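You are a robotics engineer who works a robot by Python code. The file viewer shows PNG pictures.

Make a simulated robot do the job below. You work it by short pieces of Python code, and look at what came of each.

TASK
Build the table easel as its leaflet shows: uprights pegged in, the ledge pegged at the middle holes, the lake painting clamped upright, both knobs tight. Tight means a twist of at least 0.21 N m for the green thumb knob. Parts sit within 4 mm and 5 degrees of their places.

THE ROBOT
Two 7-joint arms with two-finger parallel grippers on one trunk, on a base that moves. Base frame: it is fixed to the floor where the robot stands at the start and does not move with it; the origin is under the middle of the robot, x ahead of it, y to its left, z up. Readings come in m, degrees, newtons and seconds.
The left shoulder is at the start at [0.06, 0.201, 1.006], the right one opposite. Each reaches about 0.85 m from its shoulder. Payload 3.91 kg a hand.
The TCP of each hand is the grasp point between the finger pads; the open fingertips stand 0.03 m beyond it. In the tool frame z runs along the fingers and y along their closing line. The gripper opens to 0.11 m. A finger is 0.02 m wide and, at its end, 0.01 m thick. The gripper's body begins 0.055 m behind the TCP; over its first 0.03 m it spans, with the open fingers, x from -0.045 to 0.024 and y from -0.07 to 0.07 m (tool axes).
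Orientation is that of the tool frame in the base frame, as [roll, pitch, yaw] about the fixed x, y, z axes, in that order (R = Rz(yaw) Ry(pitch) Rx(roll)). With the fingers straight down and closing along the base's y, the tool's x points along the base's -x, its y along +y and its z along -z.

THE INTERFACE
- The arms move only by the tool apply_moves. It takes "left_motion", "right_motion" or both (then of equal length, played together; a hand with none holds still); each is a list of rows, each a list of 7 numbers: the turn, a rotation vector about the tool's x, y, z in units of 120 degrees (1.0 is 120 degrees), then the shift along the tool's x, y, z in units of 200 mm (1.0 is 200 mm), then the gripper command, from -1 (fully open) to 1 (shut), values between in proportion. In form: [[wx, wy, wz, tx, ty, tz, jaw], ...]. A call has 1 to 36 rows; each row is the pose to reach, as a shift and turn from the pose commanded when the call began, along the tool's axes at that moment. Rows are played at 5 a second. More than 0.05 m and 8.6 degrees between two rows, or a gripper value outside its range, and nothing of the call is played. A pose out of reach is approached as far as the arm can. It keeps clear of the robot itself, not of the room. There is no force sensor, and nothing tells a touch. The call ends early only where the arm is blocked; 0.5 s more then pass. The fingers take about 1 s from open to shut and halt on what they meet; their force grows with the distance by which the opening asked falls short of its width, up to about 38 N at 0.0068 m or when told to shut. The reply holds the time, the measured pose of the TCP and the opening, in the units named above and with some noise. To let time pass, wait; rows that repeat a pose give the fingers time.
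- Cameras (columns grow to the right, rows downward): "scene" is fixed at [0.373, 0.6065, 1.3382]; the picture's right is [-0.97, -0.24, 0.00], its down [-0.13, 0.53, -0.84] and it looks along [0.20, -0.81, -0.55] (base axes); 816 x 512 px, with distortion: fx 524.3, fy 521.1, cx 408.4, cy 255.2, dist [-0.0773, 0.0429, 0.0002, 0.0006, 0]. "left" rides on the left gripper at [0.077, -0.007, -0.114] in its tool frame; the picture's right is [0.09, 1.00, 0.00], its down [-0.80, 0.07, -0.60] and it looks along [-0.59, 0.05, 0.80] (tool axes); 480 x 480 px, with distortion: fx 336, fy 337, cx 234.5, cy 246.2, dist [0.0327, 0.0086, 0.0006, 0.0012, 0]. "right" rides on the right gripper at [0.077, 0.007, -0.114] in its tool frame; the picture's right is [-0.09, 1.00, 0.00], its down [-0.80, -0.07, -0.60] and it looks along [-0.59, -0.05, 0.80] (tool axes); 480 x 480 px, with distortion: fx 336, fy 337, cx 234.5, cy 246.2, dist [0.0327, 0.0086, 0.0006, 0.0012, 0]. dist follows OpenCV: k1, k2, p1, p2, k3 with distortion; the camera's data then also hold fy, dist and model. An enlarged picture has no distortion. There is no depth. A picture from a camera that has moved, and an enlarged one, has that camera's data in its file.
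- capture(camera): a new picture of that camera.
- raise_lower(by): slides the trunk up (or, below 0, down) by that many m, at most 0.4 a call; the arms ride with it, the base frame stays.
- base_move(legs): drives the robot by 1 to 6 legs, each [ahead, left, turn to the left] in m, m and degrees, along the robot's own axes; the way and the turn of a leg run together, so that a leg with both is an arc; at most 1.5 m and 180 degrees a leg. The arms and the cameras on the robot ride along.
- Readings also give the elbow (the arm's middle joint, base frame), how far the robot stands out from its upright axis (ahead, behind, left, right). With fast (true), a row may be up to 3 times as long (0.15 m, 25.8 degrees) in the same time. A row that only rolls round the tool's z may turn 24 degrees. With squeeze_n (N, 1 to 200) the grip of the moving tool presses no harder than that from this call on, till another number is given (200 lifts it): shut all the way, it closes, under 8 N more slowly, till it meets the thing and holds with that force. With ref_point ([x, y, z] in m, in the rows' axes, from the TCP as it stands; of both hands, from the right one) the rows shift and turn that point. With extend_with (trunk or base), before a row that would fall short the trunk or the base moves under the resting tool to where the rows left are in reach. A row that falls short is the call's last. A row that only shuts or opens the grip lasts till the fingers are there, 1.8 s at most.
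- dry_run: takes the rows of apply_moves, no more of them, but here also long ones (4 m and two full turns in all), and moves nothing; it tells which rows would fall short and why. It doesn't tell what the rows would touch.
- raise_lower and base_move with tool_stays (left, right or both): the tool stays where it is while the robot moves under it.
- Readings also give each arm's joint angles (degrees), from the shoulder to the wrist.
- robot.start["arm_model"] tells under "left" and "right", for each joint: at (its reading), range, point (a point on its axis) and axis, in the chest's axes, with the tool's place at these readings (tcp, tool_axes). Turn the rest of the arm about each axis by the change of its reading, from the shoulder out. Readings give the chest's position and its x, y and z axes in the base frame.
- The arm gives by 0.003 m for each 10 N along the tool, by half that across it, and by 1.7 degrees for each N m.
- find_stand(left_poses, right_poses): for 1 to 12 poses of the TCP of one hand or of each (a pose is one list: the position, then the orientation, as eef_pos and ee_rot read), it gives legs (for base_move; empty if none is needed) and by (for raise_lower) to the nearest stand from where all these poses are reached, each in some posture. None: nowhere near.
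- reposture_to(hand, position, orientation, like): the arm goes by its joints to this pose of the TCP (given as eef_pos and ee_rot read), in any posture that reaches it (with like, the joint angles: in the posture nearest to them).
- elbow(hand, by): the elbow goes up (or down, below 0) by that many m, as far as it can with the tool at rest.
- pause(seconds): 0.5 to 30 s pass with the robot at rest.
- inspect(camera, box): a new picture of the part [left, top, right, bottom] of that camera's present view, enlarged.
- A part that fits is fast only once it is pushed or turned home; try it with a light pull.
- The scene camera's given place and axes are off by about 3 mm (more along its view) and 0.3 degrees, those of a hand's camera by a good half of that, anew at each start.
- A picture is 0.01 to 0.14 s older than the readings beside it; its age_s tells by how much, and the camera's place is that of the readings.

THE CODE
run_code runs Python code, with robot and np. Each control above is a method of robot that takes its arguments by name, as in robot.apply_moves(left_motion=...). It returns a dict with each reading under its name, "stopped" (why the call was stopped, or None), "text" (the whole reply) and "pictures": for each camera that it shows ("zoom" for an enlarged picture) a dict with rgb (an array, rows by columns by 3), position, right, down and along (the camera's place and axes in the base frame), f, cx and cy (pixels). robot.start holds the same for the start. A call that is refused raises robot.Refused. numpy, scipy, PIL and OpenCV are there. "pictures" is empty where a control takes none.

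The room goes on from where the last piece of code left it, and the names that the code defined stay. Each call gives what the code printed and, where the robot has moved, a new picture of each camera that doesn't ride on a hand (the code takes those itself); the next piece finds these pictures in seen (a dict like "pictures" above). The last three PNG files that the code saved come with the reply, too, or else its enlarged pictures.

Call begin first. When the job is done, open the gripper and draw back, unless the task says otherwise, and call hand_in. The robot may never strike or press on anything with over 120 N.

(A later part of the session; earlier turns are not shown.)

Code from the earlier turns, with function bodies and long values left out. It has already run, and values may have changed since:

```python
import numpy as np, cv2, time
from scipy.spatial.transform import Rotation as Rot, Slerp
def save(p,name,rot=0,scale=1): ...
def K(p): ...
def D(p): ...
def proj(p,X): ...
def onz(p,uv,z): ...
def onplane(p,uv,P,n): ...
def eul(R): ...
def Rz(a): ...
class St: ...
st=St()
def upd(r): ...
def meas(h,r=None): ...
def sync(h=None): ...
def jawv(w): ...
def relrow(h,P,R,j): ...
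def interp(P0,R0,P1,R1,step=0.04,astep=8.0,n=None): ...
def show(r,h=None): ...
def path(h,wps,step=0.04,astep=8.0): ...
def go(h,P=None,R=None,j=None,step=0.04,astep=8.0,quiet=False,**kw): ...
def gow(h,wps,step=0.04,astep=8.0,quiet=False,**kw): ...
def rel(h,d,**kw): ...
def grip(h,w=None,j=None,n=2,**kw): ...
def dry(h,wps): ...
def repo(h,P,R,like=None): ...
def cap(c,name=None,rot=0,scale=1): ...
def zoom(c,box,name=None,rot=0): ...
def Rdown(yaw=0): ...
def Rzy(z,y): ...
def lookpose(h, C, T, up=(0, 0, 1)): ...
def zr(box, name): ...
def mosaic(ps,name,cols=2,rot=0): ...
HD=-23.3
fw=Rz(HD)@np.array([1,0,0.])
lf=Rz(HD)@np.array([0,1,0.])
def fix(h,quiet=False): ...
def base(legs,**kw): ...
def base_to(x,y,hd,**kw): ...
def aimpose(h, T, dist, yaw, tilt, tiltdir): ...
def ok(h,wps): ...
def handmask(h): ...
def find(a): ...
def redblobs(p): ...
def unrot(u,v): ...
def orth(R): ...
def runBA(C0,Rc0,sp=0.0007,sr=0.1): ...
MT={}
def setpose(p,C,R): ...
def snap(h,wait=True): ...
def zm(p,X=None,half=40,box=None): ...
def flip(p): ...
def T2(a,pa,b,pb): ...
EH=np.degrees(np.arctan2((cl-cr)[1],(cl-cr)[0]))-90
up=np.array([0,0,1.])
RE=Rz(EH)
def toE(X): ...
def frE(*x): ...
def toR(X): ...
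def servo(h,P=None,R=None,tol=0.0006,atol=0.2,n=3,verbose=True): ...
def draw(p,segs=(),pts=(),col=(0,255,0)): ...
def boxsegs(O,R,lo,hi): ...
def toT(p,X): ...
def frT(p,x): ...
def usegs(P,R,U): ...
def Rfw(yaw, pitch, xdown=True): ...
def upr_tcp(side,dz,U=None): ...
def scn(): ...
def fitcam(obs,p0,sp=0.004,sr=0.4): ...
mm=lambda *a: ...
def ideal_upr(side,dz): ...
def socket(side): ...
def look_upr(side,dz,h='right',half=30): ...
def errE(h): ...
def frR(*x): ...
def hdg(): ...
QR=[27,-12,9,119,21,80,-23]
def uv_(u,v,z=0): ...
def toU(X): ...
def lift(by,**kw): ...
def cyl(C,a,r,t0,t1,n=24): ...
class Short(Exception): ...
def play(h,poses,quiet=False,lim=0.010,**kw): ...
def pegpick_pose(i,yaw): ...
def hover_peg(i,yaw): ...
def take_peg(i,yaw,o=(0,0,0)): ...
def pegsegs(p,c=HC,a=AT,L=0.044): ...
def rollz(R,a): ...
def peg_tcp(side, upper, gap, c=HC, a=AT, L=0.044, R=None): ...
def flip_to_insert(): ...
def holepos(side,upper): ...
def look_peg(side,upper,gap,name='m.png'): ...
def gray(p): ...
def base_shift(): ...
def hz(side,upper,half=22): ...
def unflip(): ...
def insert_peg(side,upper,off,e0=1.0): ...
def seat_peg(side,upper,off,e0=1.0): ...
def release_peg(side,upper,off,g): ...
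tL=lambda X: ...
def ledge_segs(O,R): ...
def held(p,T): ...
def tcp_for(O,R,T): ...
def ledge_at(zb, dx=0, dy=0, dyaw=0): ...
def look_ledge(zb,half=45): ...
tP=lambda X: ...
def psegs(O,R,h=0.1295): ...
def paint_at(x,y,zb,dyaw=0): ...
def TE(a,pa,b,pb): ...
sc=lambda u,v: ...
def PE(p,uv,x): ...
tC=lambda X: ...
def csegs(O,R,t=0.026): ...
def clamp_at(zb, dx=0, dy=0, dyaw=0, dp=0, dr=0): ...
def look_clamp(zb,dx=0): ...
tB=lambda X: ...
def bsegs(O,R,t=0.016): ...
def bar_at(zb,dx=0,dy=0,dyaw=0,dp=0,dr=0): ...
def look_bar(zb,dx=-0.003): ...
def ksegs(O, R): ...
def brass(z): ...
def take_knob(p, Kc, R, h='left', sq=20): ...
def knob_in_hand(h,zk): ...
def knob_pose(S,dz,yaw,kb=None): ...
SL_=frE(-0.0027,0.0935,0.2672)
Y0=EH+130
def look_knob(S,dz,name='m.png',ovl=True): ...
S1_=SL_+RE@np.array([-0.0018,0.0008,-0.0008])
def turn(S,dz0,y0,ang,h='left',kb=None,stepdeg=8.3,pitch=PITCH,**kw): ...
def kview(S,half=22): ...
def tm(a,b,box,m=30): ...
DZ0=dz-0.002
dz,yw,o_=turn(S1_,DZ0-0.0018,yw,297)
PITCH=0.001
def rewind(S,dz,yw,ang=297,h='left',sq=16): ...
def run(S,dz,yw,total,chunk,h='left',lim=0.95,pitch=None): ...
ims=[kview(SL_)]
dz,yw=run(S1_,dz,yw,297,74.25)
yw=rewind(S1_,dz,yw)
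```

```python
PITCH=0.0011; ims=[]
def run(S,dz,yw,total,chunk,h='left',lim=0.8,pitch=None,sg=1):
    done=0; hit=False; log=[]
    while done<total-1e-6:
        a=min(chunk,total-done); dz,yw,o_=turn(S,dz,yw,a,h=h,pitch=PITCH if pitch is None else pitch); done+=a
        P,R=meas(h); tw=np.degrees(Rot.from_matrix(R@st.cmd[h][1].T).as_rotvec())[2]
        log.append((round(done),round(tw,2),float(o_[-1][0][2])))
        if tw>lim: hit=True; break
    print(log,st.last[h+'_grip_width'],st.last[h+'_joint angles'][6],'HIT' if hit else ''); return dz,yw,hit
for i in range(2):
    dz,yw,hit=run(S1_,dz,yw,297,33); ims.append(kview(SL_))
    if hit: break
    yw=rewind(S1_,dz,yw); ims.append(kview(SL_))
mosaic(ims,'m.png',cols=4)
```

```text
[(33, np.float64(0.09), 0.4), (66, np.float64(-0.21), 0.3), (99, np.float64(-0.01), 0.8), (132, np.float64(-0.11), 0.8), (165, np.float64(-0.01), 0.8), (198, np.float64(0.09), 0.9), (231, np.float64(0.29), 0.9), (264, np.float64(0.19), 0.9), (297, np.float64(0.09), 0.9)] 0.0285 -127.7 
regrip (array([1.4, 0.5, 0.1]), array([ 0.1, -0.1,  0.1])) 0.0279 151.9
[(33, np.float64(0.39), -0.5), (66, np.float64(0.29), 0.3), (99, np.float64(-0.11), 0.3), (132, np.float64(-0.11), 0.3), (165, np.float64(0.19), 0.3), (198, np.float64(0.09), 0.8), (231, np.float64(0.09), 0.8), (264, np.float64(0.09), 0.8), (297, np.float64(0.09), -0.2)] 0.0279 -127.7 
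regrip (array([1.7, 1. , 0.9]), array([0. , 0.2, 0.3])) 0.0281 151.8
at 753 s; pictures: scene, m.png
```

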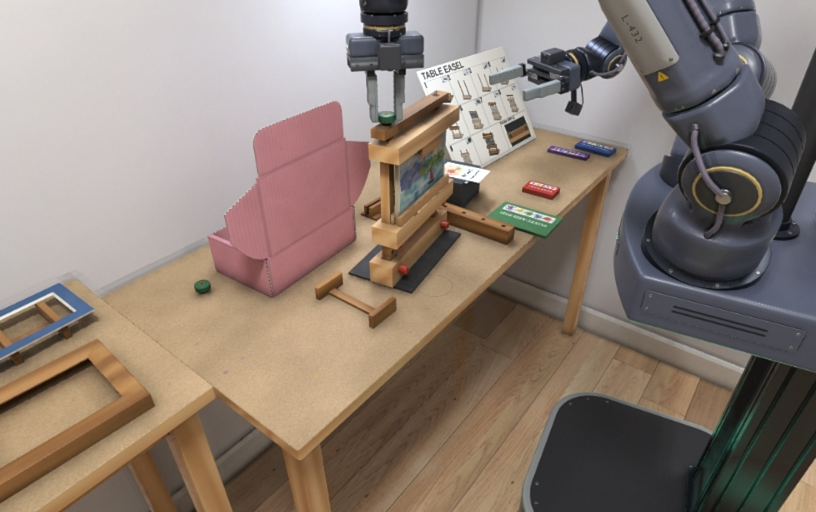

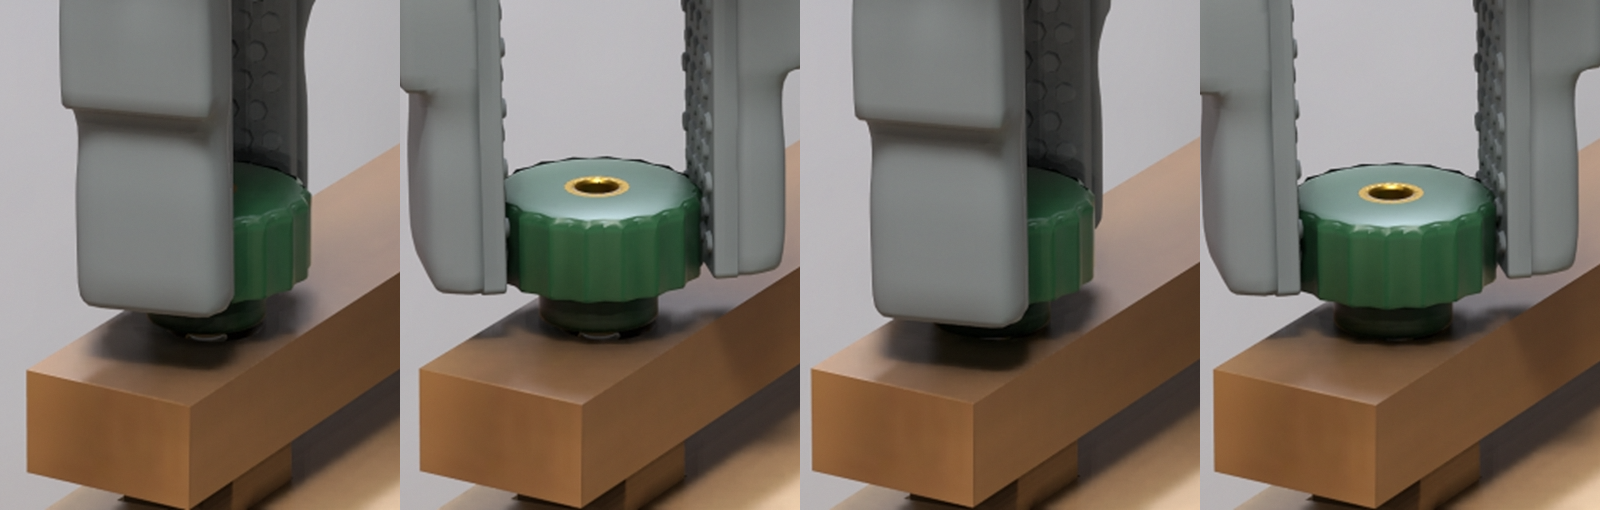

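```python
ims=[]
dz,yw,hit=run(S1_,dz,yw,297,16.5,lim=0.62); ims.append(kview(SL_))
if not hit:
    yw=rewind(S1_,dz,yw); ims.append(kview(SL_))
    dz,yw,hit=run(S1_,dz,yw,297,16.5,lim=0.62); ims.append(kview(SL_))
print(base_shift(),yw)
mosaic(ims,'m.png',cols=3)
```

```text
[(16, np.float64(0.19), 0.9), (33, np.float64(-0.01), -0.6), (50, np.float64(0.09), 1.0), (66, np.float64(0.09), 1.1), (82, np.float64(0.39), 1.1), (99, np.float64(0.09), 1.2), (116, np.float64(0.19), 1.1), (132, np.float64(0.19), 1.2), (148, np.float64(0.49), 1.0), (165, np.float64(0.29), 1.0), (182, np.float64(0.59), 0.9), (198, np.float64(0.19), 0.6), (214, np.float64(0.59), 0.6), (231, np.float64(0.79), 0.6)] 0.0282 -64.1 HIT
[(array([ 0., -0.]), 0.99), (array([ 0., -0.]), 0.98)] -114.48803104427014
at 764 s; pictures: scene, m.png
```

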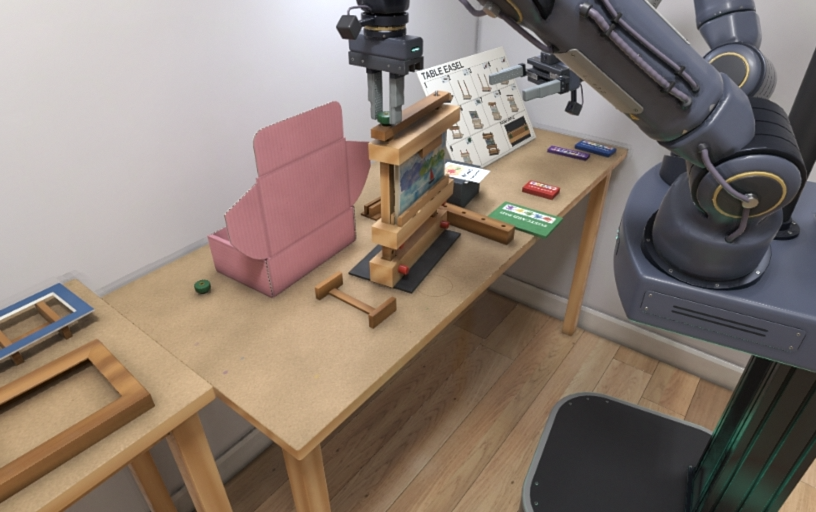

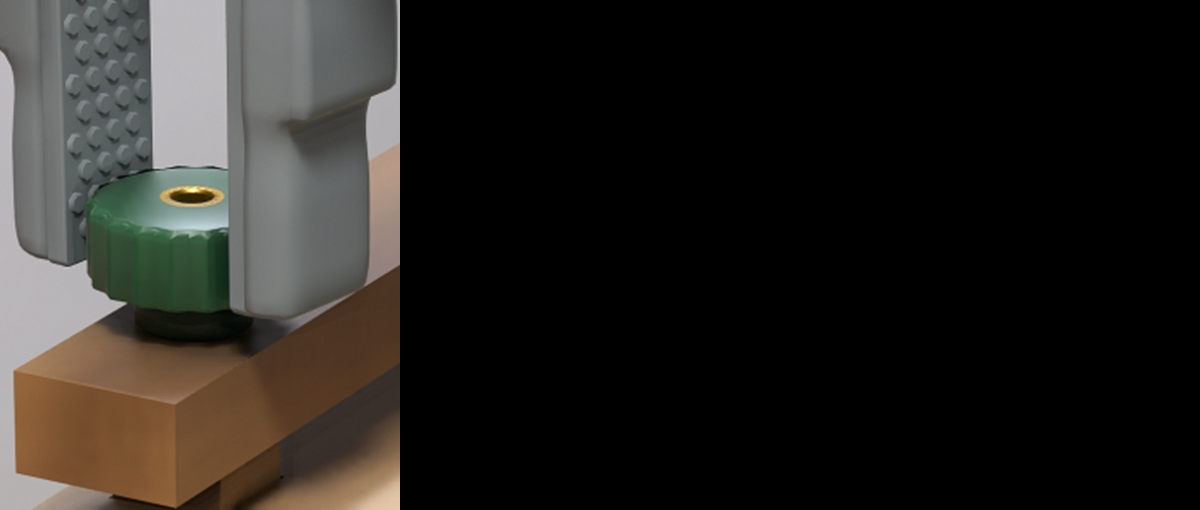

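```python
def twist(h):
    P,R=meas(h); return round(float(np.degrees(Rot.from_matrix(R@st.cmd[h][1].T).as_rotvec())[2]),2)
def knob_phase(h,zk=0.0186):
    # angle of the flutes in the tool frame (deg, modulo the flute period), from the rim's outline
    p=snap(h,wait=False); z=zm(p,frT(p,[0,0,zk]),60)
    try: c=onplane(z,brass(z)[0],frT(p,[0,0,zk]),p['tcp'][1][:,2])
    except Exception: c=frT(p,[0,0,zk])
    th=np.radians(np.arange(-55,55,0.5)); Rt=p['tcp'][1]; g=gray(z); prof=0
    for dzz in (0.004,0.005,0.006,0.007,0.008):
        X=c+(Rt@np.array([0.0143*np.cos(th),0.0143*np.sin(th),np.full_like(th,dzz)])).T; uv=proj(z,X).astype(np.float32)
        prof=prof+cv2.remap(g,uv[None,:,0],uv[None,:,1],cv2.INTER_LINEAR)[0]
    prof=prof-cv2.GaussianBlur(prof[None],(0,0),25)[0]
    return prof,flip(z)
pf0,z0=knob_phase('left'); ims=[z0]; log=[]
for i in range(5):
    dz,yw,o_=turn(S1_,dz,yw,4,pitch=0); pf,z=knob_phase('left'); ims.append(z)
    cc=[np.corrcoef(pf0[20+s:200+s],pf[20:200])[0,1] for s in range(-19,20)]; sh=(np.argmax(cc)-19)*0.5; pf0=pf
    print(twist('left'),'slip',sh,round(max(cc),2),st.last['left_grip_width'],st.last['left_joint angles'][6])
    if twist('left')>1.05: break
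mosaic(ims,'m.png',cols=3)
```

```text
0.69 slip 0.5 0.98 0.0282 -68.0
0.39 slip 3.0 0.93 0.0284 -72.3
0.59 slip 3.0 0.77 0.0287 -75.9
0.69 slip 3.5 0.88 0.0287 -79.0
0.49 slip 3.5 0.98 0.0288 -83.1
at 767 s; pictures: scene, m.png
```

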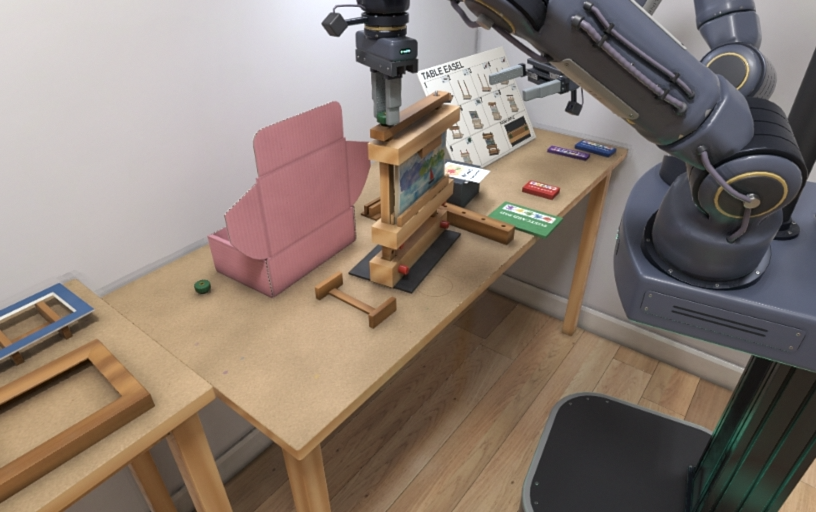

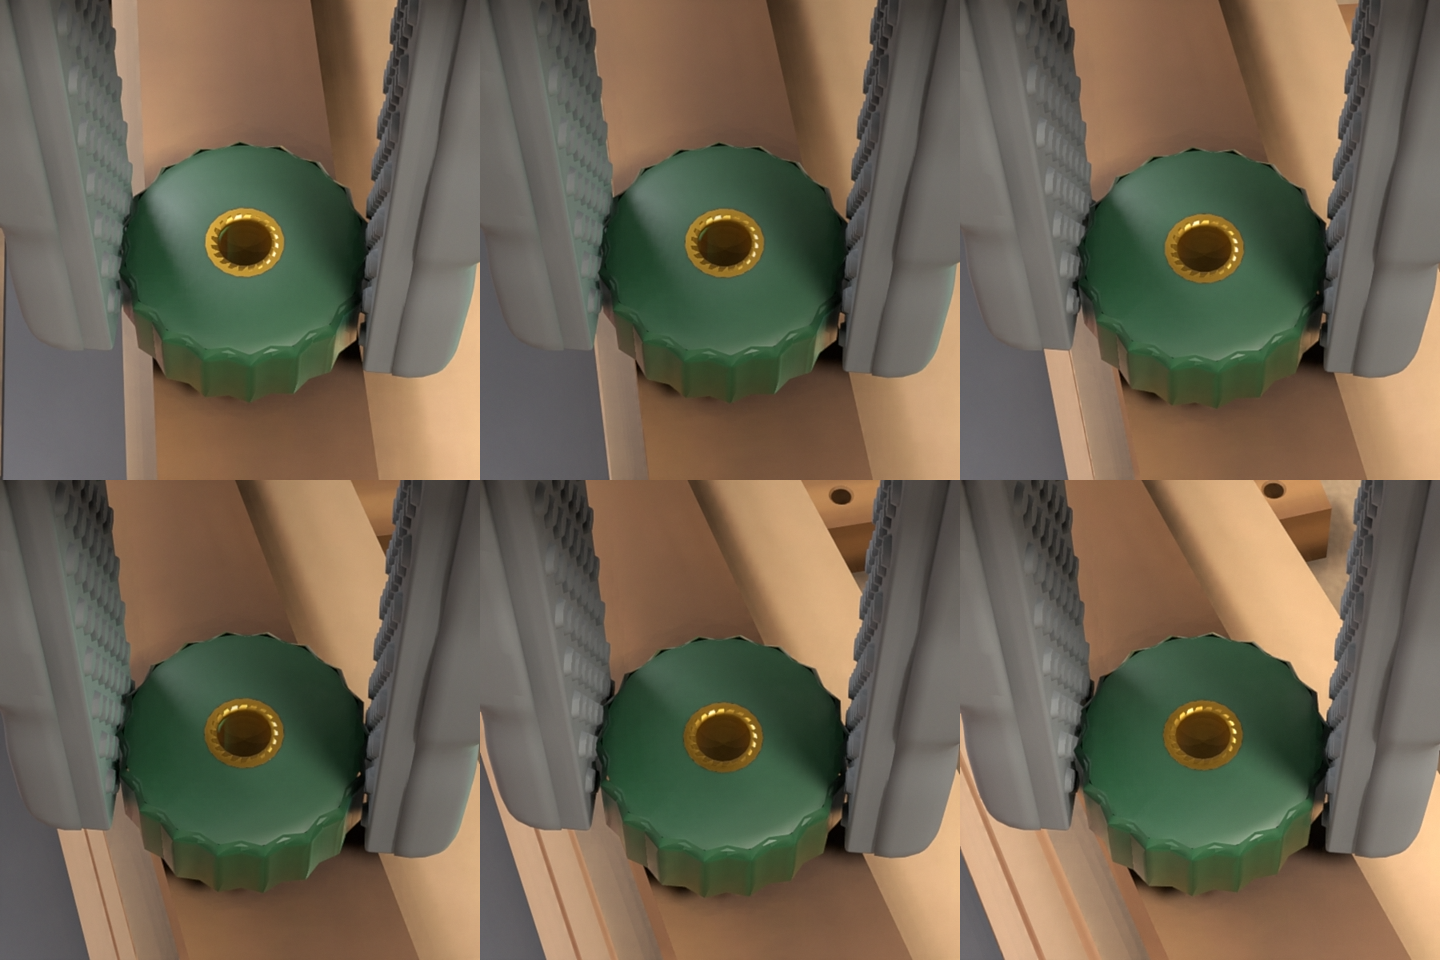

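```python
def tighten(S,dz,yw,h='left',nmax=14,step=4,lim=1.25):
    pf0,z0=knob_phase(h); ns=0; tws=[]
    for i in range(nmax):
        dz,yw,o_=turn(S,dz,yw,step,h=h,pitch=0); pf,z=knob_phase(h)
        cc=[np.corrcoef(pf0[20+s:200+s],pf[20:200])[0,1] for s in range(-17,18)]; sh=(np.argmax(cc)-17)*0.5; pf0=pf
        t=twist(h); print(t,'slip',sh,round(max(cc),2),st.last[h+'_grip_width'],st.last[h+'_joint angles'][6])
        if abs(sh)>=step*0.7: ns+=1; tws.append(t)
        if t>lim or ns>=3: break
    return dz,yw,tws
grip('left',j=1,n=3,squeeze_n=27)
dz,yw,tws=tighten(S1_,dz,yw); print(tws,base_shift())
```

```text
left: [ 0.6038 -0.1821  1.088 ] [179.5  -0.5  45.8] w=0.0286 err=[1.6 0.8 0.9] rot=[ 0.1 -0.1  0.3] q=[14.6, 47.8, 52.2, 71.2, -53.7, 89.1, -83.2]  t 767.5 
0.49 slip 3.0 0.84 0.0286 -87.0
0.59 slip 3.5 0.97 0.0283 -90.7
0.29 slip 4.0 0.98 0.0282 -94.9
[0.49, 0.59, 0.29] [(array([ 0., -0.]), 0.99), (array([ 0., -0.]), 0.97)]
at 769 s; pictures: scene, 1293_zoom.png, 1296_zoom.png, 1297_zoom.png
```

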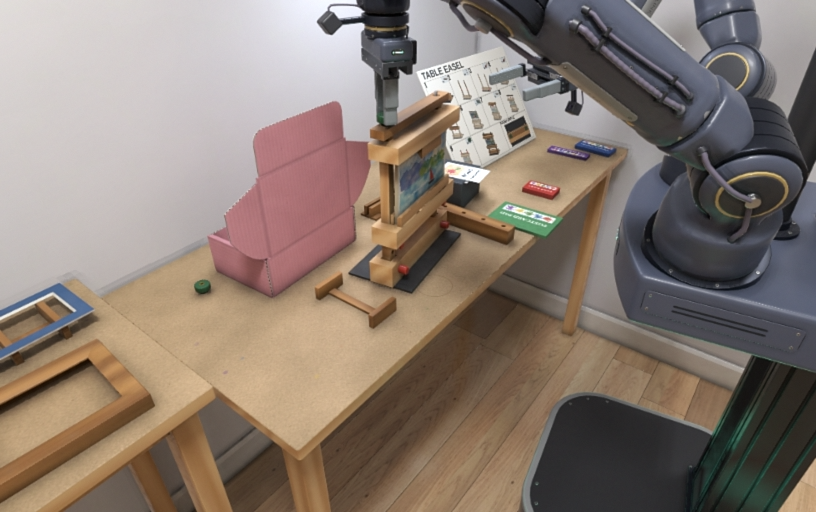

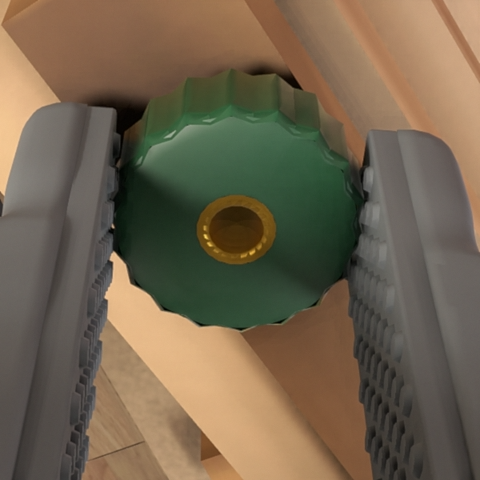

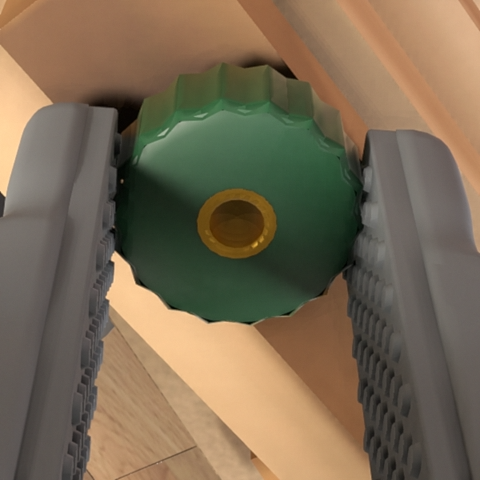

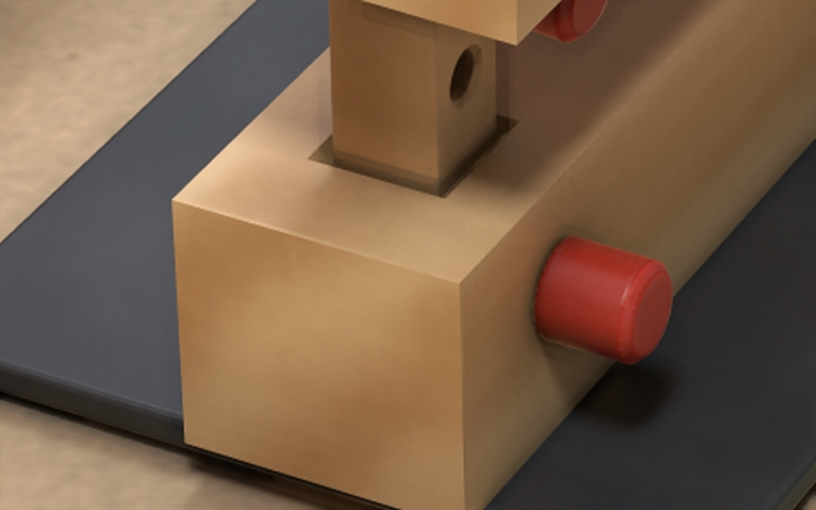

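```python
def relrot(pa,pb,h):
    m=handmask(h).copy(); m[150:,150:330]=0
    ga,gb=[cv2.cvtColor(p['rgb'].astype(np.uint8),cv2.COLOR_RGB2GRAY) for p in (pa,pb)]
    m[135:,:]=0
    pts=cv2.goodFeaturesToTrack(ga,200,0.01,5,mask=m)
    q,s_,_=cv2.calcOpticalFlowPyrLK(ga,gb,pts,None,winSize=(17,17),maxLevel=2)
    okk=s_[:,0]==1; A=pts[okk,0]; B=q[okk,0]
    def dirs(U):
        n=cv2.undistortPoints(U[:,None].astype(float),K(pa),D(pa))[:,0]; d=np.c_[n,np.ones(len(n))]@MT[h][1].T; return d/np.linalg.norm(d,axis=1,keepdims=True)
    a,b=dirs(A),dirs(B); w=np.ones(len(a))
    for it in range(8):
        R,_=Rot.align_vectors(a,b,weights=w); r=np.linalg.norm(a-R.apply(b),axis=1)*336; w=1/(1+(r/0.2)**2)
    return np.round(np.degrees(R.as_rotvec()),2),len(a),round(float(np.median(r)),2)
def springback(h='left'):
    pa=snap(h); t0=twist(h); grip(h,w=0.044,n=3,quiet=True); pb=snap(h); t1=twist(h)
    print('twist',t0,'->',t1,'image rot (tool axes)',relrot(pa,pb,h),'q7',pa['r'][h+'_joint angles'][6],pb['r'][h+'_joint angles'][6]); return pa,pb
pa,pb=springback()
_,yw,o_=turn(S1_,dz,yw,-200,pitch=0)
dz,yw,o_=turn(S1_,dz,yw,8,pitch=0); print('free',twist('left'))
grip('left',j=1,n=4,squeeze_n=200)
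dz,yw,tws=tighten(S1_,dz,yw); print(tws,base_shift())
pa,pb=springback()
mosaic([pa,pb],'m.png',rot=2)
```

```text
twist 0.29 -> 0.29 image rot (tool axes) (array([ 0.08,  0.05, -0.12]), 119, 0.38) q7 -94.9 -95.0
free 0.29
left: [ 0.6028 -0.1818  1.0853] [-179.4    0.5 -134.2] w=0.0282 err=[ 0.6  1.1 -1.8] rot=[ 0.1 -0.2  0.3] q=[-1.5, 39.4, 19.6, 71.6, -32.5, 78.4, 85.8]  t 779.9 
0.49 slip 0.0 0.99 0.0282 82.8
0.59 slip 0.0 0.99 0.0282 79.2
0.89 slip 0.0 0.99 0.0282 75.5
0.79 slip 0.0 0.99 0.0282 71.6
0.69 slip 0.0 0.98 0.0282 67.8
0.79 slip 0.0 0.98 0.0282 64.1
0.79 slip 0.5 0.97 0.0282 60.2
0.69 slip 2.5 0.9 0.0282 56.5
0.49 slip 4.0 0.89 0.0284 52.5
0.79 slip 3.5 0.98 0.0279 48.9
1.09 slip 3.5 0.97 0.0278 45.3
[0.49, 0.79, 1.09] [(array([ 0., -0.]), 0.99), (array([ 0., -0.]), 0.98)]
twist 0.69 -> -0.01 image rot (tool axes) (array([-0.15,  0.05,  0.52]), 200, 0.35) q7 45.0 44.5
at 788 s; pictures: scene, m.png
```

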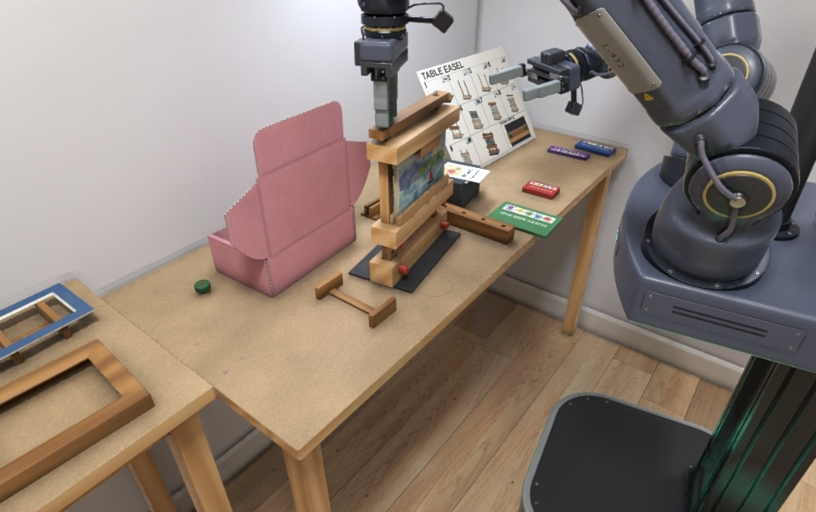

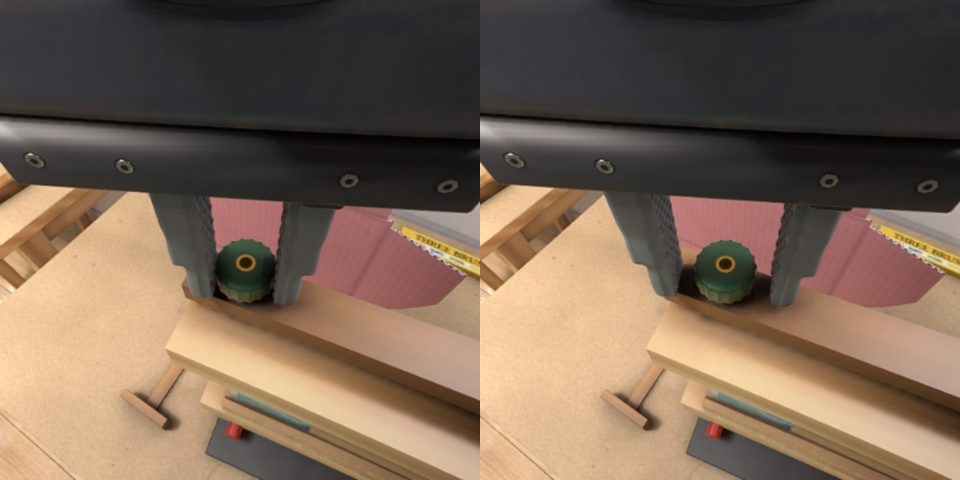

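```python
rel('left',up*0.05,step=0.015,quiet=True)
sync()
go('left',frR(0.33,0.22,1.13),Rdown(EH))
go('right',frR(0.33,-0.30,1.12),Rdown(EH+20),astep=7)
repo('right',frR(0.26,-0.34,1.14),Rdown(EH),like=QR)
s=scn(); toUV=lambda X: np.round([X@fw,X@lf,X[2]],3)
pk=onz(s,(271,297),0.74); print('box corner',toUV(pk),toUV(onz(s,(215,270),0.74)))
for uv in [(226,211),(225,232),(254,134),(255,180),(268,258)]: print(uv,toUV(onplane(s,uv,pk,fw)))
K2=onz(s,(202.5,284),0.7595); print(K2,toUV(K2))
print('leg',toUV(onplane(s,(303,500),uv_(0.49,0),fw)),toUV(onplane(s,(328,500),uv_(0.49,0),fw)))
save(zm(s,K2+[-0.05,0,0.06],70),'z.png')
```

```text
left: [ 0.3987 -0.0597  1.1277] [179.8   0.2 166.7] w=0.0437 err=[ 0.3 -0.8 -2.3] rot=[ 0.1 -0.2  0.2] q=[20.4, -3.4, 31.9, 114.8, -19.0, 72.8, 18.1]  t 791.0 
right: [ 0.2769 -0.5648  1.1201] [-179.6   -0.3 -173.5] w=0.11 err=[ 0.8 -0.5  0.1] rot=[-0.4  0.3 -0. ] q=[21.7, -4.7, 17.6, 112.7, -20.2, 71.5, -18.0]  t 794.1 
right: [ 0.1997 -0.5859  1.1404] [179.7  -0.1 166.5] w=0.11 err=[1.  0.8 0.4] rot=[ 0.3  0.  -0. ] q=[53.6, -21.7, 28.5, 117.0, -8.0, 73.5, -24.6]  t 795.7 
box corner [0.771 0.248 0.74 ] [0.931 0.258 0.74 ]
(226, 211) [0.771 0.302 0.947]
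(225, 232) [0.771 0.312 0.912]
(254, 134) [0.771 0.225 1.052]
(255, 180) [0.771 0.238 0.977]
(268, 258) [0.771 0.239 0.823]
[ 0.9365 -0.0598  0.7595] [0.884 0.315 0.76 ]
leg [0.49  0.453 0.616] [0.49  0.407 0.557]
at 796 s; pictures: scene, z.png
```

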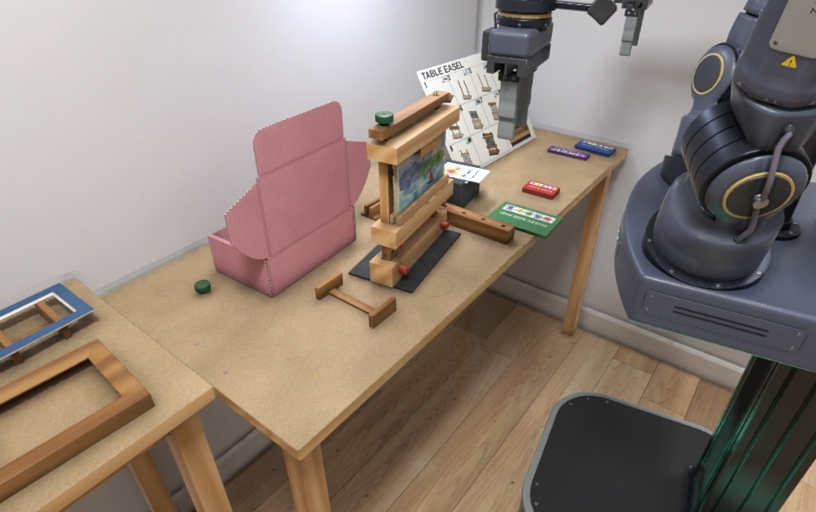

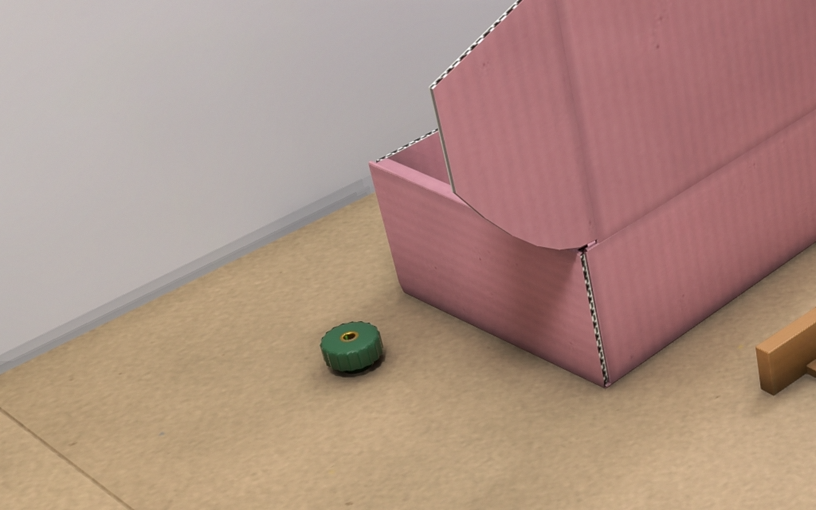

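```python
b=uv_(0.11,0.135); base_to(b[0],b[1],HD)
b=uv_(0.23,0.135); base_to(b[0],b[1],HD)
K2=onz(zm(scn(),K2+[-0.05,0,0.06],70),(349,336.5),0.7595) if False else K2
RK2=Rdown(HD-90); GK2=K2+[0,0,0.0185]
wps=[(uv_(0.66,0.39,1.04),RK2),(uv_(0.80,0.39,0.98),RK2),(uv_(0.884,0.36,0.91),RK2),(GK2+[0,0,0.07],RK2),(GK2,RK2)]
print(ok('left',wps))
```

```text
[0.1592, 0.0788, -23.5] [0.375, 0.287, 0.378, 0.408] None
left: [0.5469 0.1528 1.1279] [179.6   0.2 156.9] w=0.0437 err=[0. 0. 0.] rot=[0. 0. 0.] q=[20.4, -3.2, 31.9, 114.6, -19.1, 73.0, 18.2] right: [ 0.2606 -0.3328  1.1408] [179.9  -0.1 156.9] w=0.11 err=[0. 0. 0.] rot=[0. 0. 0.] q=[53.5, -21.7, 28.3, 116.9, -8.1, 73.6, -24.7]  t 798.5 
[0.2687, 0.0316, -23.5] [0.375, 0.287, 0.378, 0.408] None
left: [0.6566 0.1034 1.1282] [179.7   0.2 156.9] w=0.0437 err=[0. 0. 0.] rot=[0. 0. 0.] q=[20.4, -3.2, 31.9, 114.6, -19.1, 73.0, 18.2] right: [ 0.3697 -0.381   1.1419] [179.9  -0.2 156.9] w=0.11 err=[0. 0. 0.] rot=[0. 0. 0.] q=[53.5, -21.6, 28.4, 116.9, -8.1, 73.6, -24.6]  t 800.1 
(True, 'every row is in reach')
at 800 s; pictures: scene
```

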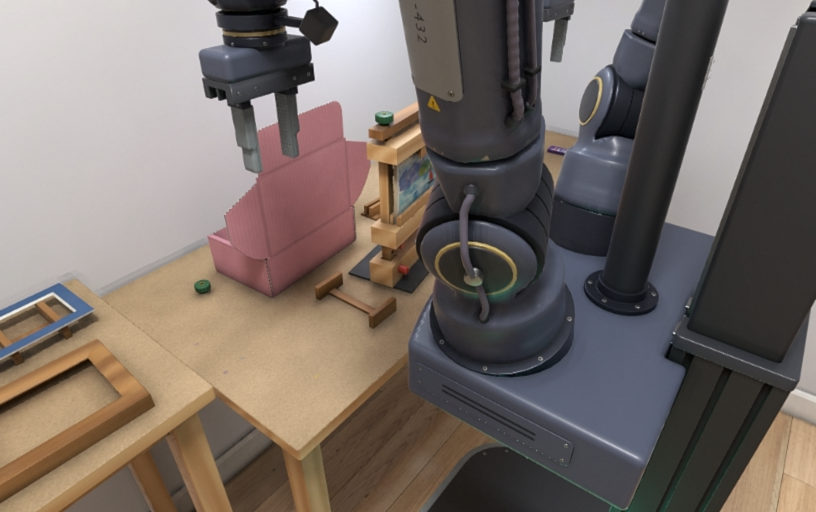

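```python
def forearm(h):
    P,R=meas(h); W=P-R[:,2]*0.205; E=np.array(st.last[h+'_elbow']); pts=np.array([E+(W-E)*t for t in np.linspace(0,1,40)])
    lid=np.array([uv_(0.771,0.225,1.052),uv_(0.771,0.238,0.977),uv_(0.771,0.302,0.947),uv_(0.771,0.312,0.912),uv_(0.771,0.15,1.052)])
    print('elbow',toUV(E),'wrist',toUV(W),'dist to lid pts',np.round([np.linalg.norm(pts-l,axis=1).min() for l in lid],3))
gow('left',wps[:2],step=0.03); forearm('left')
go('left',*wps[2],step=0.02); forearm('left')
p=snap('left'); z=flip(zm(p,K2,35)); print(brass(z)); K2=onz(z,brass(z)[0],0.7595); print(toUV(K2))
mosaic([z,flip(p)],'m.png')
```

```text
left: [0.8897 0.0439 0.9792] [-179.7    0.    66.7] w=0.0437 err=[ 0.7  2.1 -0.8] rot=[ 0.1  0.3 -0. ] q=[18.8, 46.2, 27.4, 75.3, -42.9, 69.1, -70.2]  t 804.0 
elbow [0.525 0.488 1.296] wrist [0.801 0.392 1.184] dist to lid pts [0.215 0.26  0.256 0.285 0.278]
left: [ 0.9534 -0.0174  0.9085] [-179.8    0.    66.7] w=0.0437 err=[-0.9  1.6 -1.5] rot=[ 0.1  0.2 -0. ] q=[11.6, 66.2, 24.4, 49.8, -45.0, 72.2, -74.2]  t 805.6 
elbow [0.597 0.442 1.213] wrist [0.883 0.361 1.113] dist to lid pts [0.181 0.214 0.207 0.234 0.245]
((211.44126892089844, 225.41761779785156), (56.276268005371094, 61.73919677734375), 100.3823013305664)
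[0.887 0.314 0.76 ]
at 806 s; pictures: scene, m.png
```

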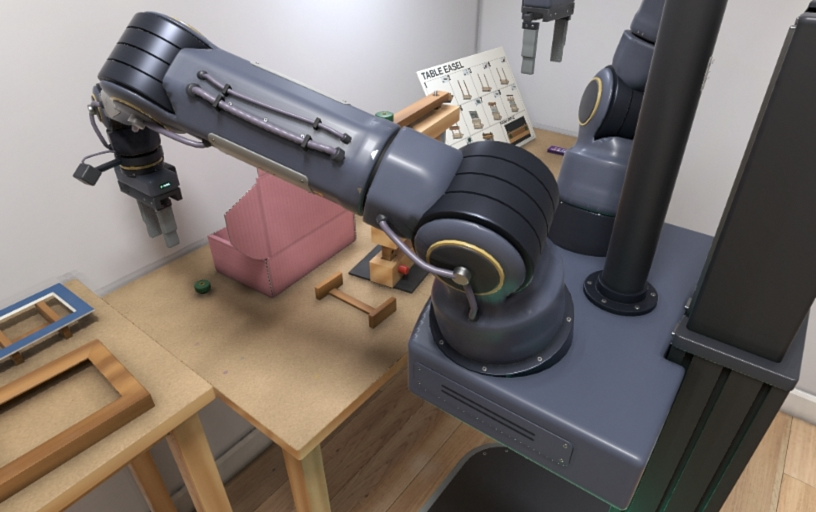

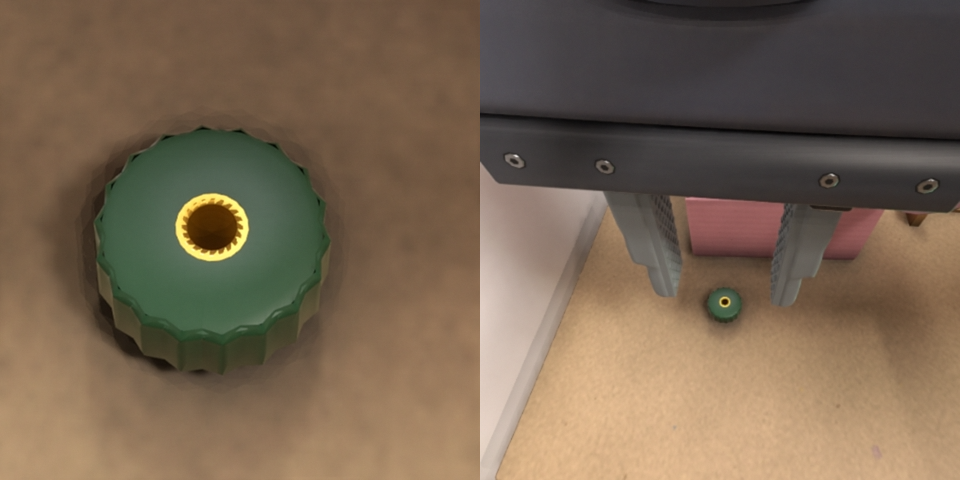

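```python
GK2=K2+[0,0,0.0185]
go('left',GK2+[0,0,0.07],RK2,j=jawv(0.046),step=0.02); go('left',GK2+[0,0,0.025],RK2,step=0.015); forearm('left')
p=snap('left'); z=flip(zm(p,K2,45)); e=brass(z); Kc=onz(z,e[0],0.7595); print(e,Kc-K2,toT(p,Kc))
assert np.linalg.norm(Kc-K2)<0.004
p,z,k=take_knob(p,Kc,RK2); forearm('left')
assert abs(k[0])<0.004 and abs(k[1])<0.004
rel('left',st.cmd['left'][1]@np.array([k[0]*0.7,k[1]*0.7,(k[2]-0.0185)*0.8]),quiet=True)
grip('left',j=1,n=4,squeeze_n=20)
p=snap('left'); zk=p['tcp'][0][2]-0.7595; print('knob top below tcp',zk)
k,z0=knob_in_hand('left',zk)
rel('left',up*0.02,step=0.007,quiet=True); rel('left',up*0.05+lf*0.01,step=0.02)
k,z1_=knob_in_hand('left',zk); mosaic([z0,z1_],'z.png')
```

```text
left: [ 0.9388 -0.061   0.8492] [-179.8    0.1   66.9] w=0.0456 err=[-0.3  1.2  1.2] rot=[-0.   0.2  0.2] q=[9.1, 74.1, 24.3, 47.7, -47.7, 67.8, -69.6]  t 807.4 
left: [ 0.9393 -0.0619  0.8033] [-179.8    0.2   66.8] w=0.0456 err=[0.2 0.3 0.3] rot=[-0.1  0.3  0.1] q=[9.7, 79.2, 23.0, 45.0, -48.3, 64.5, -70.4]  t 808.5 
elbow [0.62  0.409 1.144] wrist [0.888 0.315 1.008] dist to lid pts [0.124 0.129 0.113 0.14  0.195]
((235.25442504882812, 233.0546112060547), (69.09901428222656, 76.53155517578125), 94.98591613769531) [ 0.0004 -0.0006  0.    ] [0.     0.0006 0.0435]
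left: [ 0.9392 -0.062   0.7776] [179.8  -0.1  66.6] w=0.0456 err=[-0.3  0.9 -0.4] rot=[ 0.  -0.2 -0.1] q=[10.0, 82.0, 22.1, 43.4, -48.7, 62.5, -70.7]  t 810.1 
before grip [-0.     -0.0004  0.0189]
elbow [0.623 0.406 1.124] wrist [0.886 0.314 0.983] dist to lid pts [0.125 0.118 0.094 0.119 0.196]
left: [ 0.9396 -0.0625  0.7772] [-180.    -0.3   66.7] w=0.0287 err=[ 0.4  0.3 -0.5] rot=[ 0.3 -0.1 -0. ] q=[9.8, 82.3, 22.1, 42.7, -48.7, 62.9, -70.9]  t 813.0 
knob top below tcp 0.01830473829135504
in hand [ 0.   -0.52 18.3 ] (59.3575439453125, 68.51722717285156)
left: [ 0.943  -0.0527  0.8482] [-180.    -0.3   66.7] w=0.0287 err=[-0.2  0.9  0.5] rot=[ 0.3 -0.1 -0. ] q=[9.3, 73.7, 22.8, 47.7, -46.6, 67.2, -70.8]  t 815.9 
in hand [-0.03 -0.53 18.3 ] (60.35070037841797, 69.58283233642578)
at 816 s; pictures: scene, z.png
```

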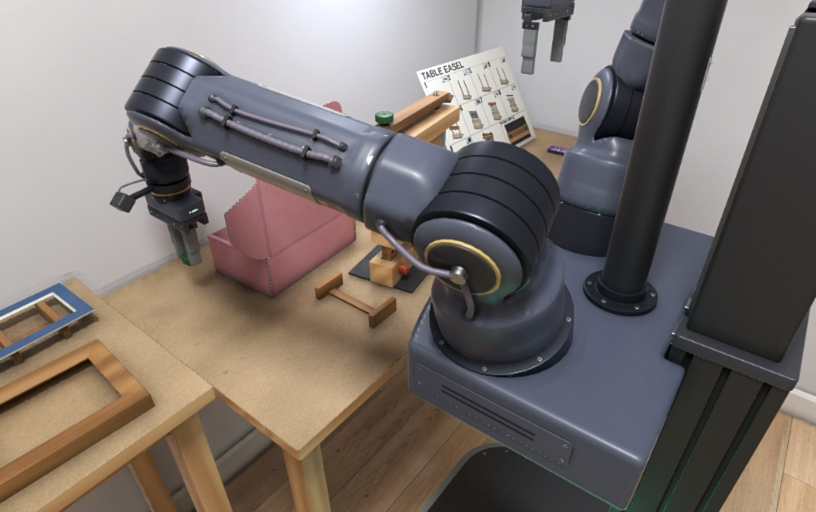

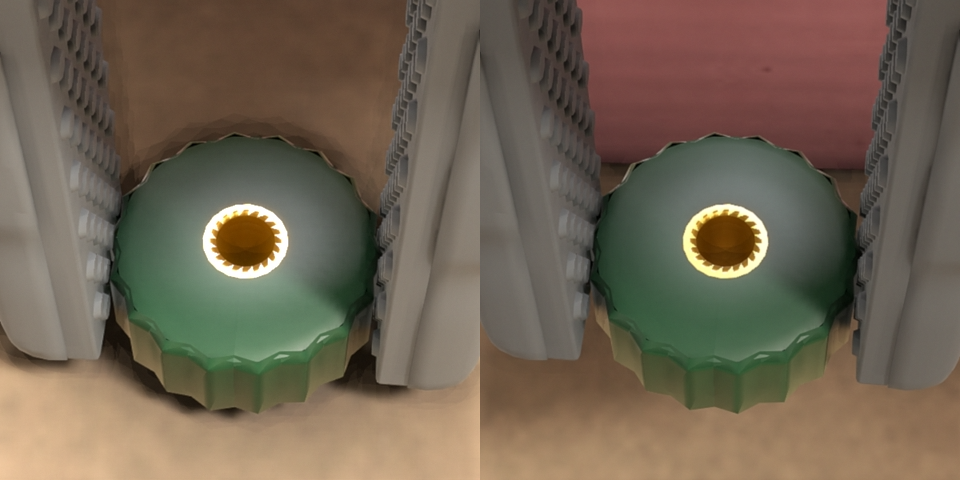

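```python
gow('left',[wps[2],wps[1],wps[0],(frR(0.33,0.22,1.13),Rdown(HD))],step=0.03)
b=uv_(0.10,0.135); base_to(b[0],b[1],HD)
base_to(-0.01,-0.36,EH)
P2,R2_=lookpose('right',frE(-0.24,-0.41,0.225),frE(-0.0,-0.094,0.27),up=(0,0,-1)); print(toE(P2),eul(R2_),ok('right',[(P2,R2_)]))
go('right',P2,R2_,j=-1,astep=7)
pr=snap('right'); s=scn(); SR_=frE(-0.0027,-0.095,0.2672)
a=flip(zm(pr,SR_,28)); b=zm(s,SR_,26)
mosaic([draw(a,pts=[SR_]),draw(b,pts=[SR_])['rgb'][:480,168:648]],'m.png')
```

```text
left: [0.6577 0.102  1.1292] [179.8   0.  156.8] w=0.0287 err=[-1.2  0.1 -0.8] rot=[ 0.2 -0.1  0.1] q=[15.9, -2.5, 28.0, 113.6, -19.5, 73.8, 18.6]  t 822.0 
[0.1437, 0.0803, -23.5] [0.381, 0.287, 0.381, 0.408] None
left: [0.5408 0.1542 1.1282] [179.8  -0.1 156.8] w=0.0287 err=[0. 0. 0.] rot=[0. 0. 0.] q=[15.9, -2.4, 28.0, 113.6, -19.5, 73.8, 18.6] right: [ 0.252  -0.3285  1.139 ] [179.9  -0.2 156.9] w=0.11 err=[0. 0. 0.] rot=[0. 0. 0.] q=[53.5, -21.7, 28.4, 116.7, -8.1, 73.8, -24.7]  t 823.4 
[-0.0067, -0.3609, -13.6] [0.379, 0.287, 0.381, 0.408] None
left: [ 0.365  -0.2221  1.1299] [179.9   0.1 166.3] w=0.0287 err=[0. 0. 0.] rot=[0. 0. 0.] q=[15.9, -2.4, 28.0, 113.6, -19.5, 73.8, 18.5] right: [ 0.1637 -0.7494  1.1403] [179.9  -0.3 166.7] w=0.11 err=[0. 0. 0.] rot=[0. 0. 0.] q=[53.5, -21.7, 28.4, 116.7, -8.1, 73.9, -24.7]  t 827.0 
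[-0.1577 -0.3132  0.2782] [ 180.       78.7253 -140.7045] (True, 'every row is in reach')
right: [ 0.3572 -0.5429  1.0698] [-179.2   78.9 -139.9] w=0.11 err=[-1.2  0.7 -1.6] rot=[-0.  -0.2  0. ] q=[8.2, 20.2, -4.2, 140.2, 108.7, 56.6, -172.2]  t 830.2
at 831 s; pictures: scene, m.png
```

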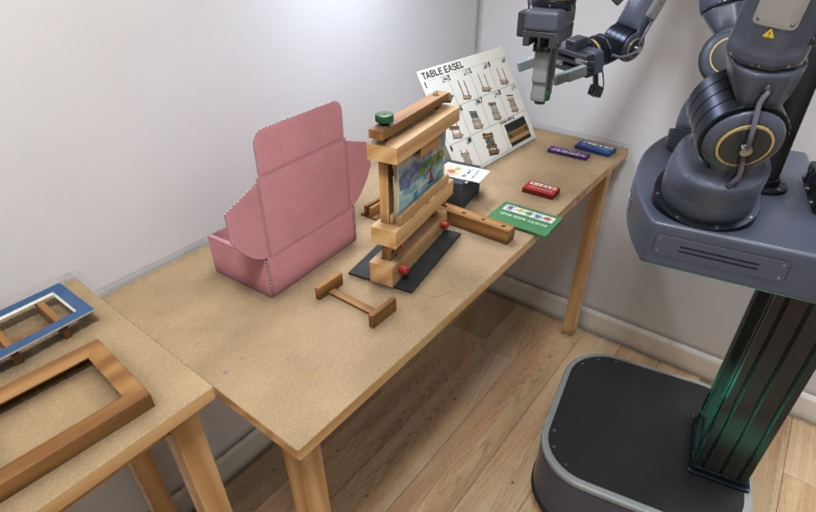

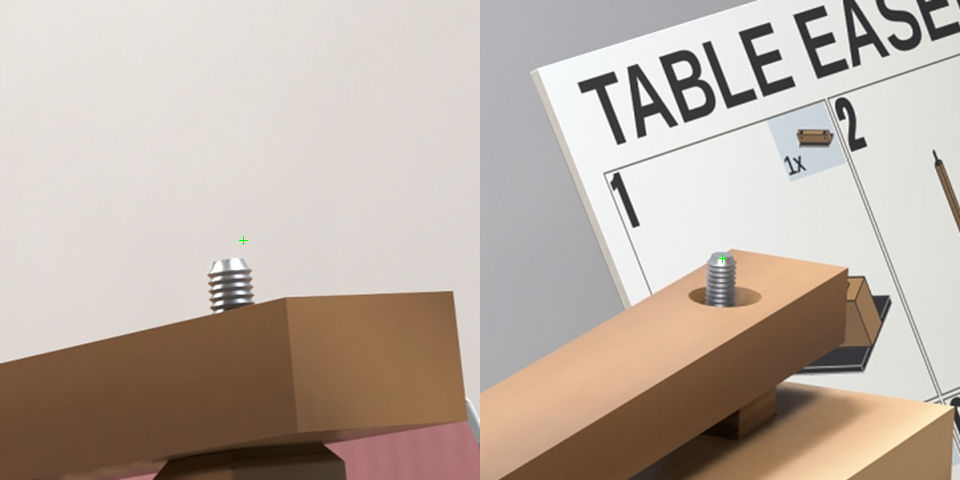

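```python
SR_=frE(-0.0033,-0.0942,0.2672); KB=np.array([0,0,0.0373])
sync('left')
go('left',frE(-0.11,-0.09,0.35),Rdown(EH),step=0.035)
go('left',frE(-0.09,-0.09,0.35),Rdown(Y0))
go('left',*knob_pose(SR_,0.03,Y0),step=0.025)
sync('left'); go('left',*knob_pose(SR_,0.004,Y0),step=0.008)
a,b=look_knob(SR_,0.004,ovl=False)
```

```text
left: [ 0.4565 -0.3363  1.1432] [179.8   0.  166.3] w=0.0287 err=[-0.4  1.3  0.1] rot=[ 0.2 -0.  -0.2] q=[2.1, 23.4, 31.7, 89.8, -30.2, 81.8, 36.2]  t 832.1 
left: [ 0.4778 -0.3422  1.1424] [179.9   0.1 -63.3] w=0.0287 err=[ 1.5  0.1 -0.7] rot=[0.  0.1 0.2] q=[-14.6, 24.3, 7.7, 85.2, -22.1, 79.4, 158.0]  t 836.0 
left: [ 0.5589 -0.3649  1.1255] [-179.3   -0.1  -63.3] w=0.0287 err=[-0.1  1.5 -2.1] rot=[ 0.4 -0.1  0.2] q=[-12.4, 38.3, 7.7, 66.1, -24.3, 82.8, 153.5]  t 837.4 
left: [ 0.5605 -0.3689  1.1025] [-179.8   -0.6  -63.4] w=0.0287 err=[ 1.3 -2.4  0.9] rot=[-0.3  0.1  0.1] q=[-11.7, 39.1, 7.3, 69.0, -24.1, 78.7, 153.9]  t 838.4
at 839 s; pictures: scene, m.png
```

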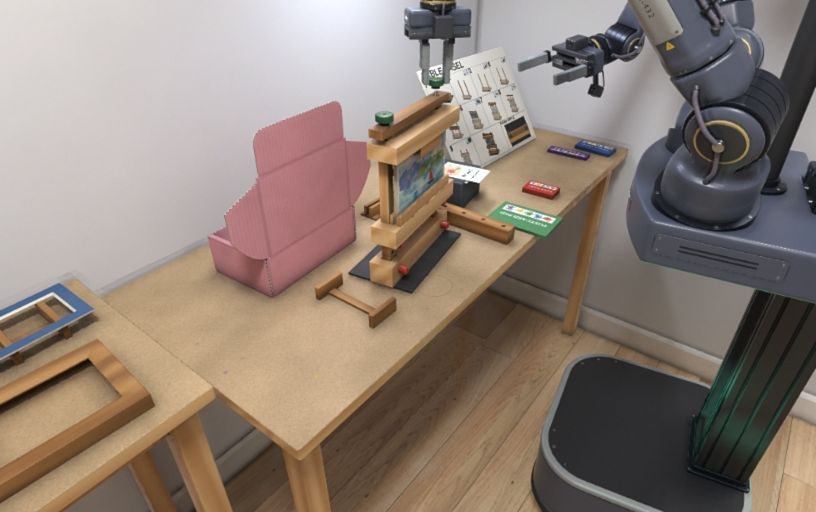

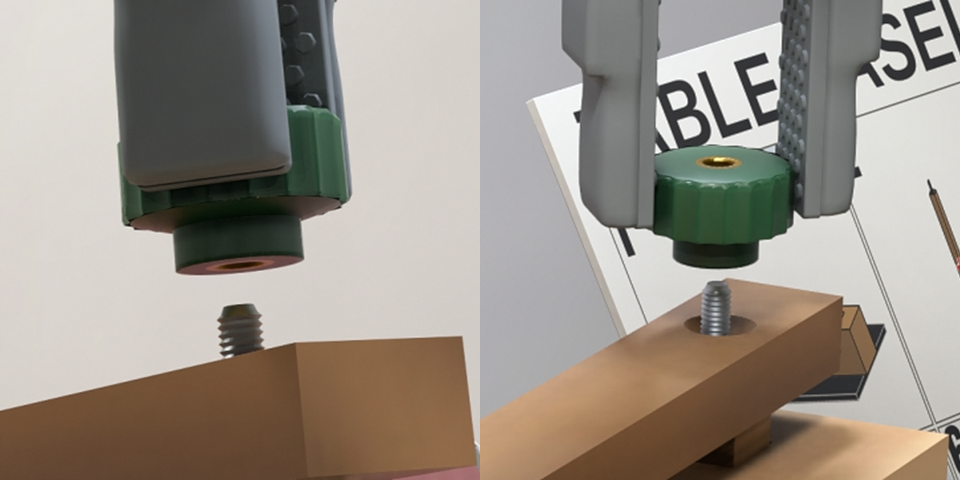

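```python
S2_=SR_+RE@np.array([-0.0002,0.0,0]); ims=[]
for d in (0.0,-0.003,-0.0055,-0.007,-0.0085):
    go('left',*knob_pose(S2_,d,Y0),step=0.0015,quiet=True); print(d,errE('left')); ims.append(kview(SR_,20))
print([tm(ims[0],q,(150,130,270,240),m=70) for q in ims])
mosaic(ims[1:],'m.png',cols=4)
```

```text
0.0 (array([1.7, 0.3, 0.8]), array([-0.3,  0.1,  0.1]))
-0.003 (array([ 0.6, -0.9,  1.5]), array([-0.3,  0.1,  0.1]))
-0.0055 (array([-0.3, -1.3,  1. ]), array([-0.3,  0.1,  0.1]))
-0.007 (array([-0.2, -1.6,  2.5]), array([-0.2, -0.1,  0.2]))
-0.0085 (array([-0.3, -1.6,  3.9]), array([-0.2, -0.1,  0.2]))
[(0, 0, 1.0), (3, 21, 0.99), (7, 40, 0.97), (7, 40, 0.97), (7, 40, 0.97)]
at 842 s; pictures: scene, m.png
```

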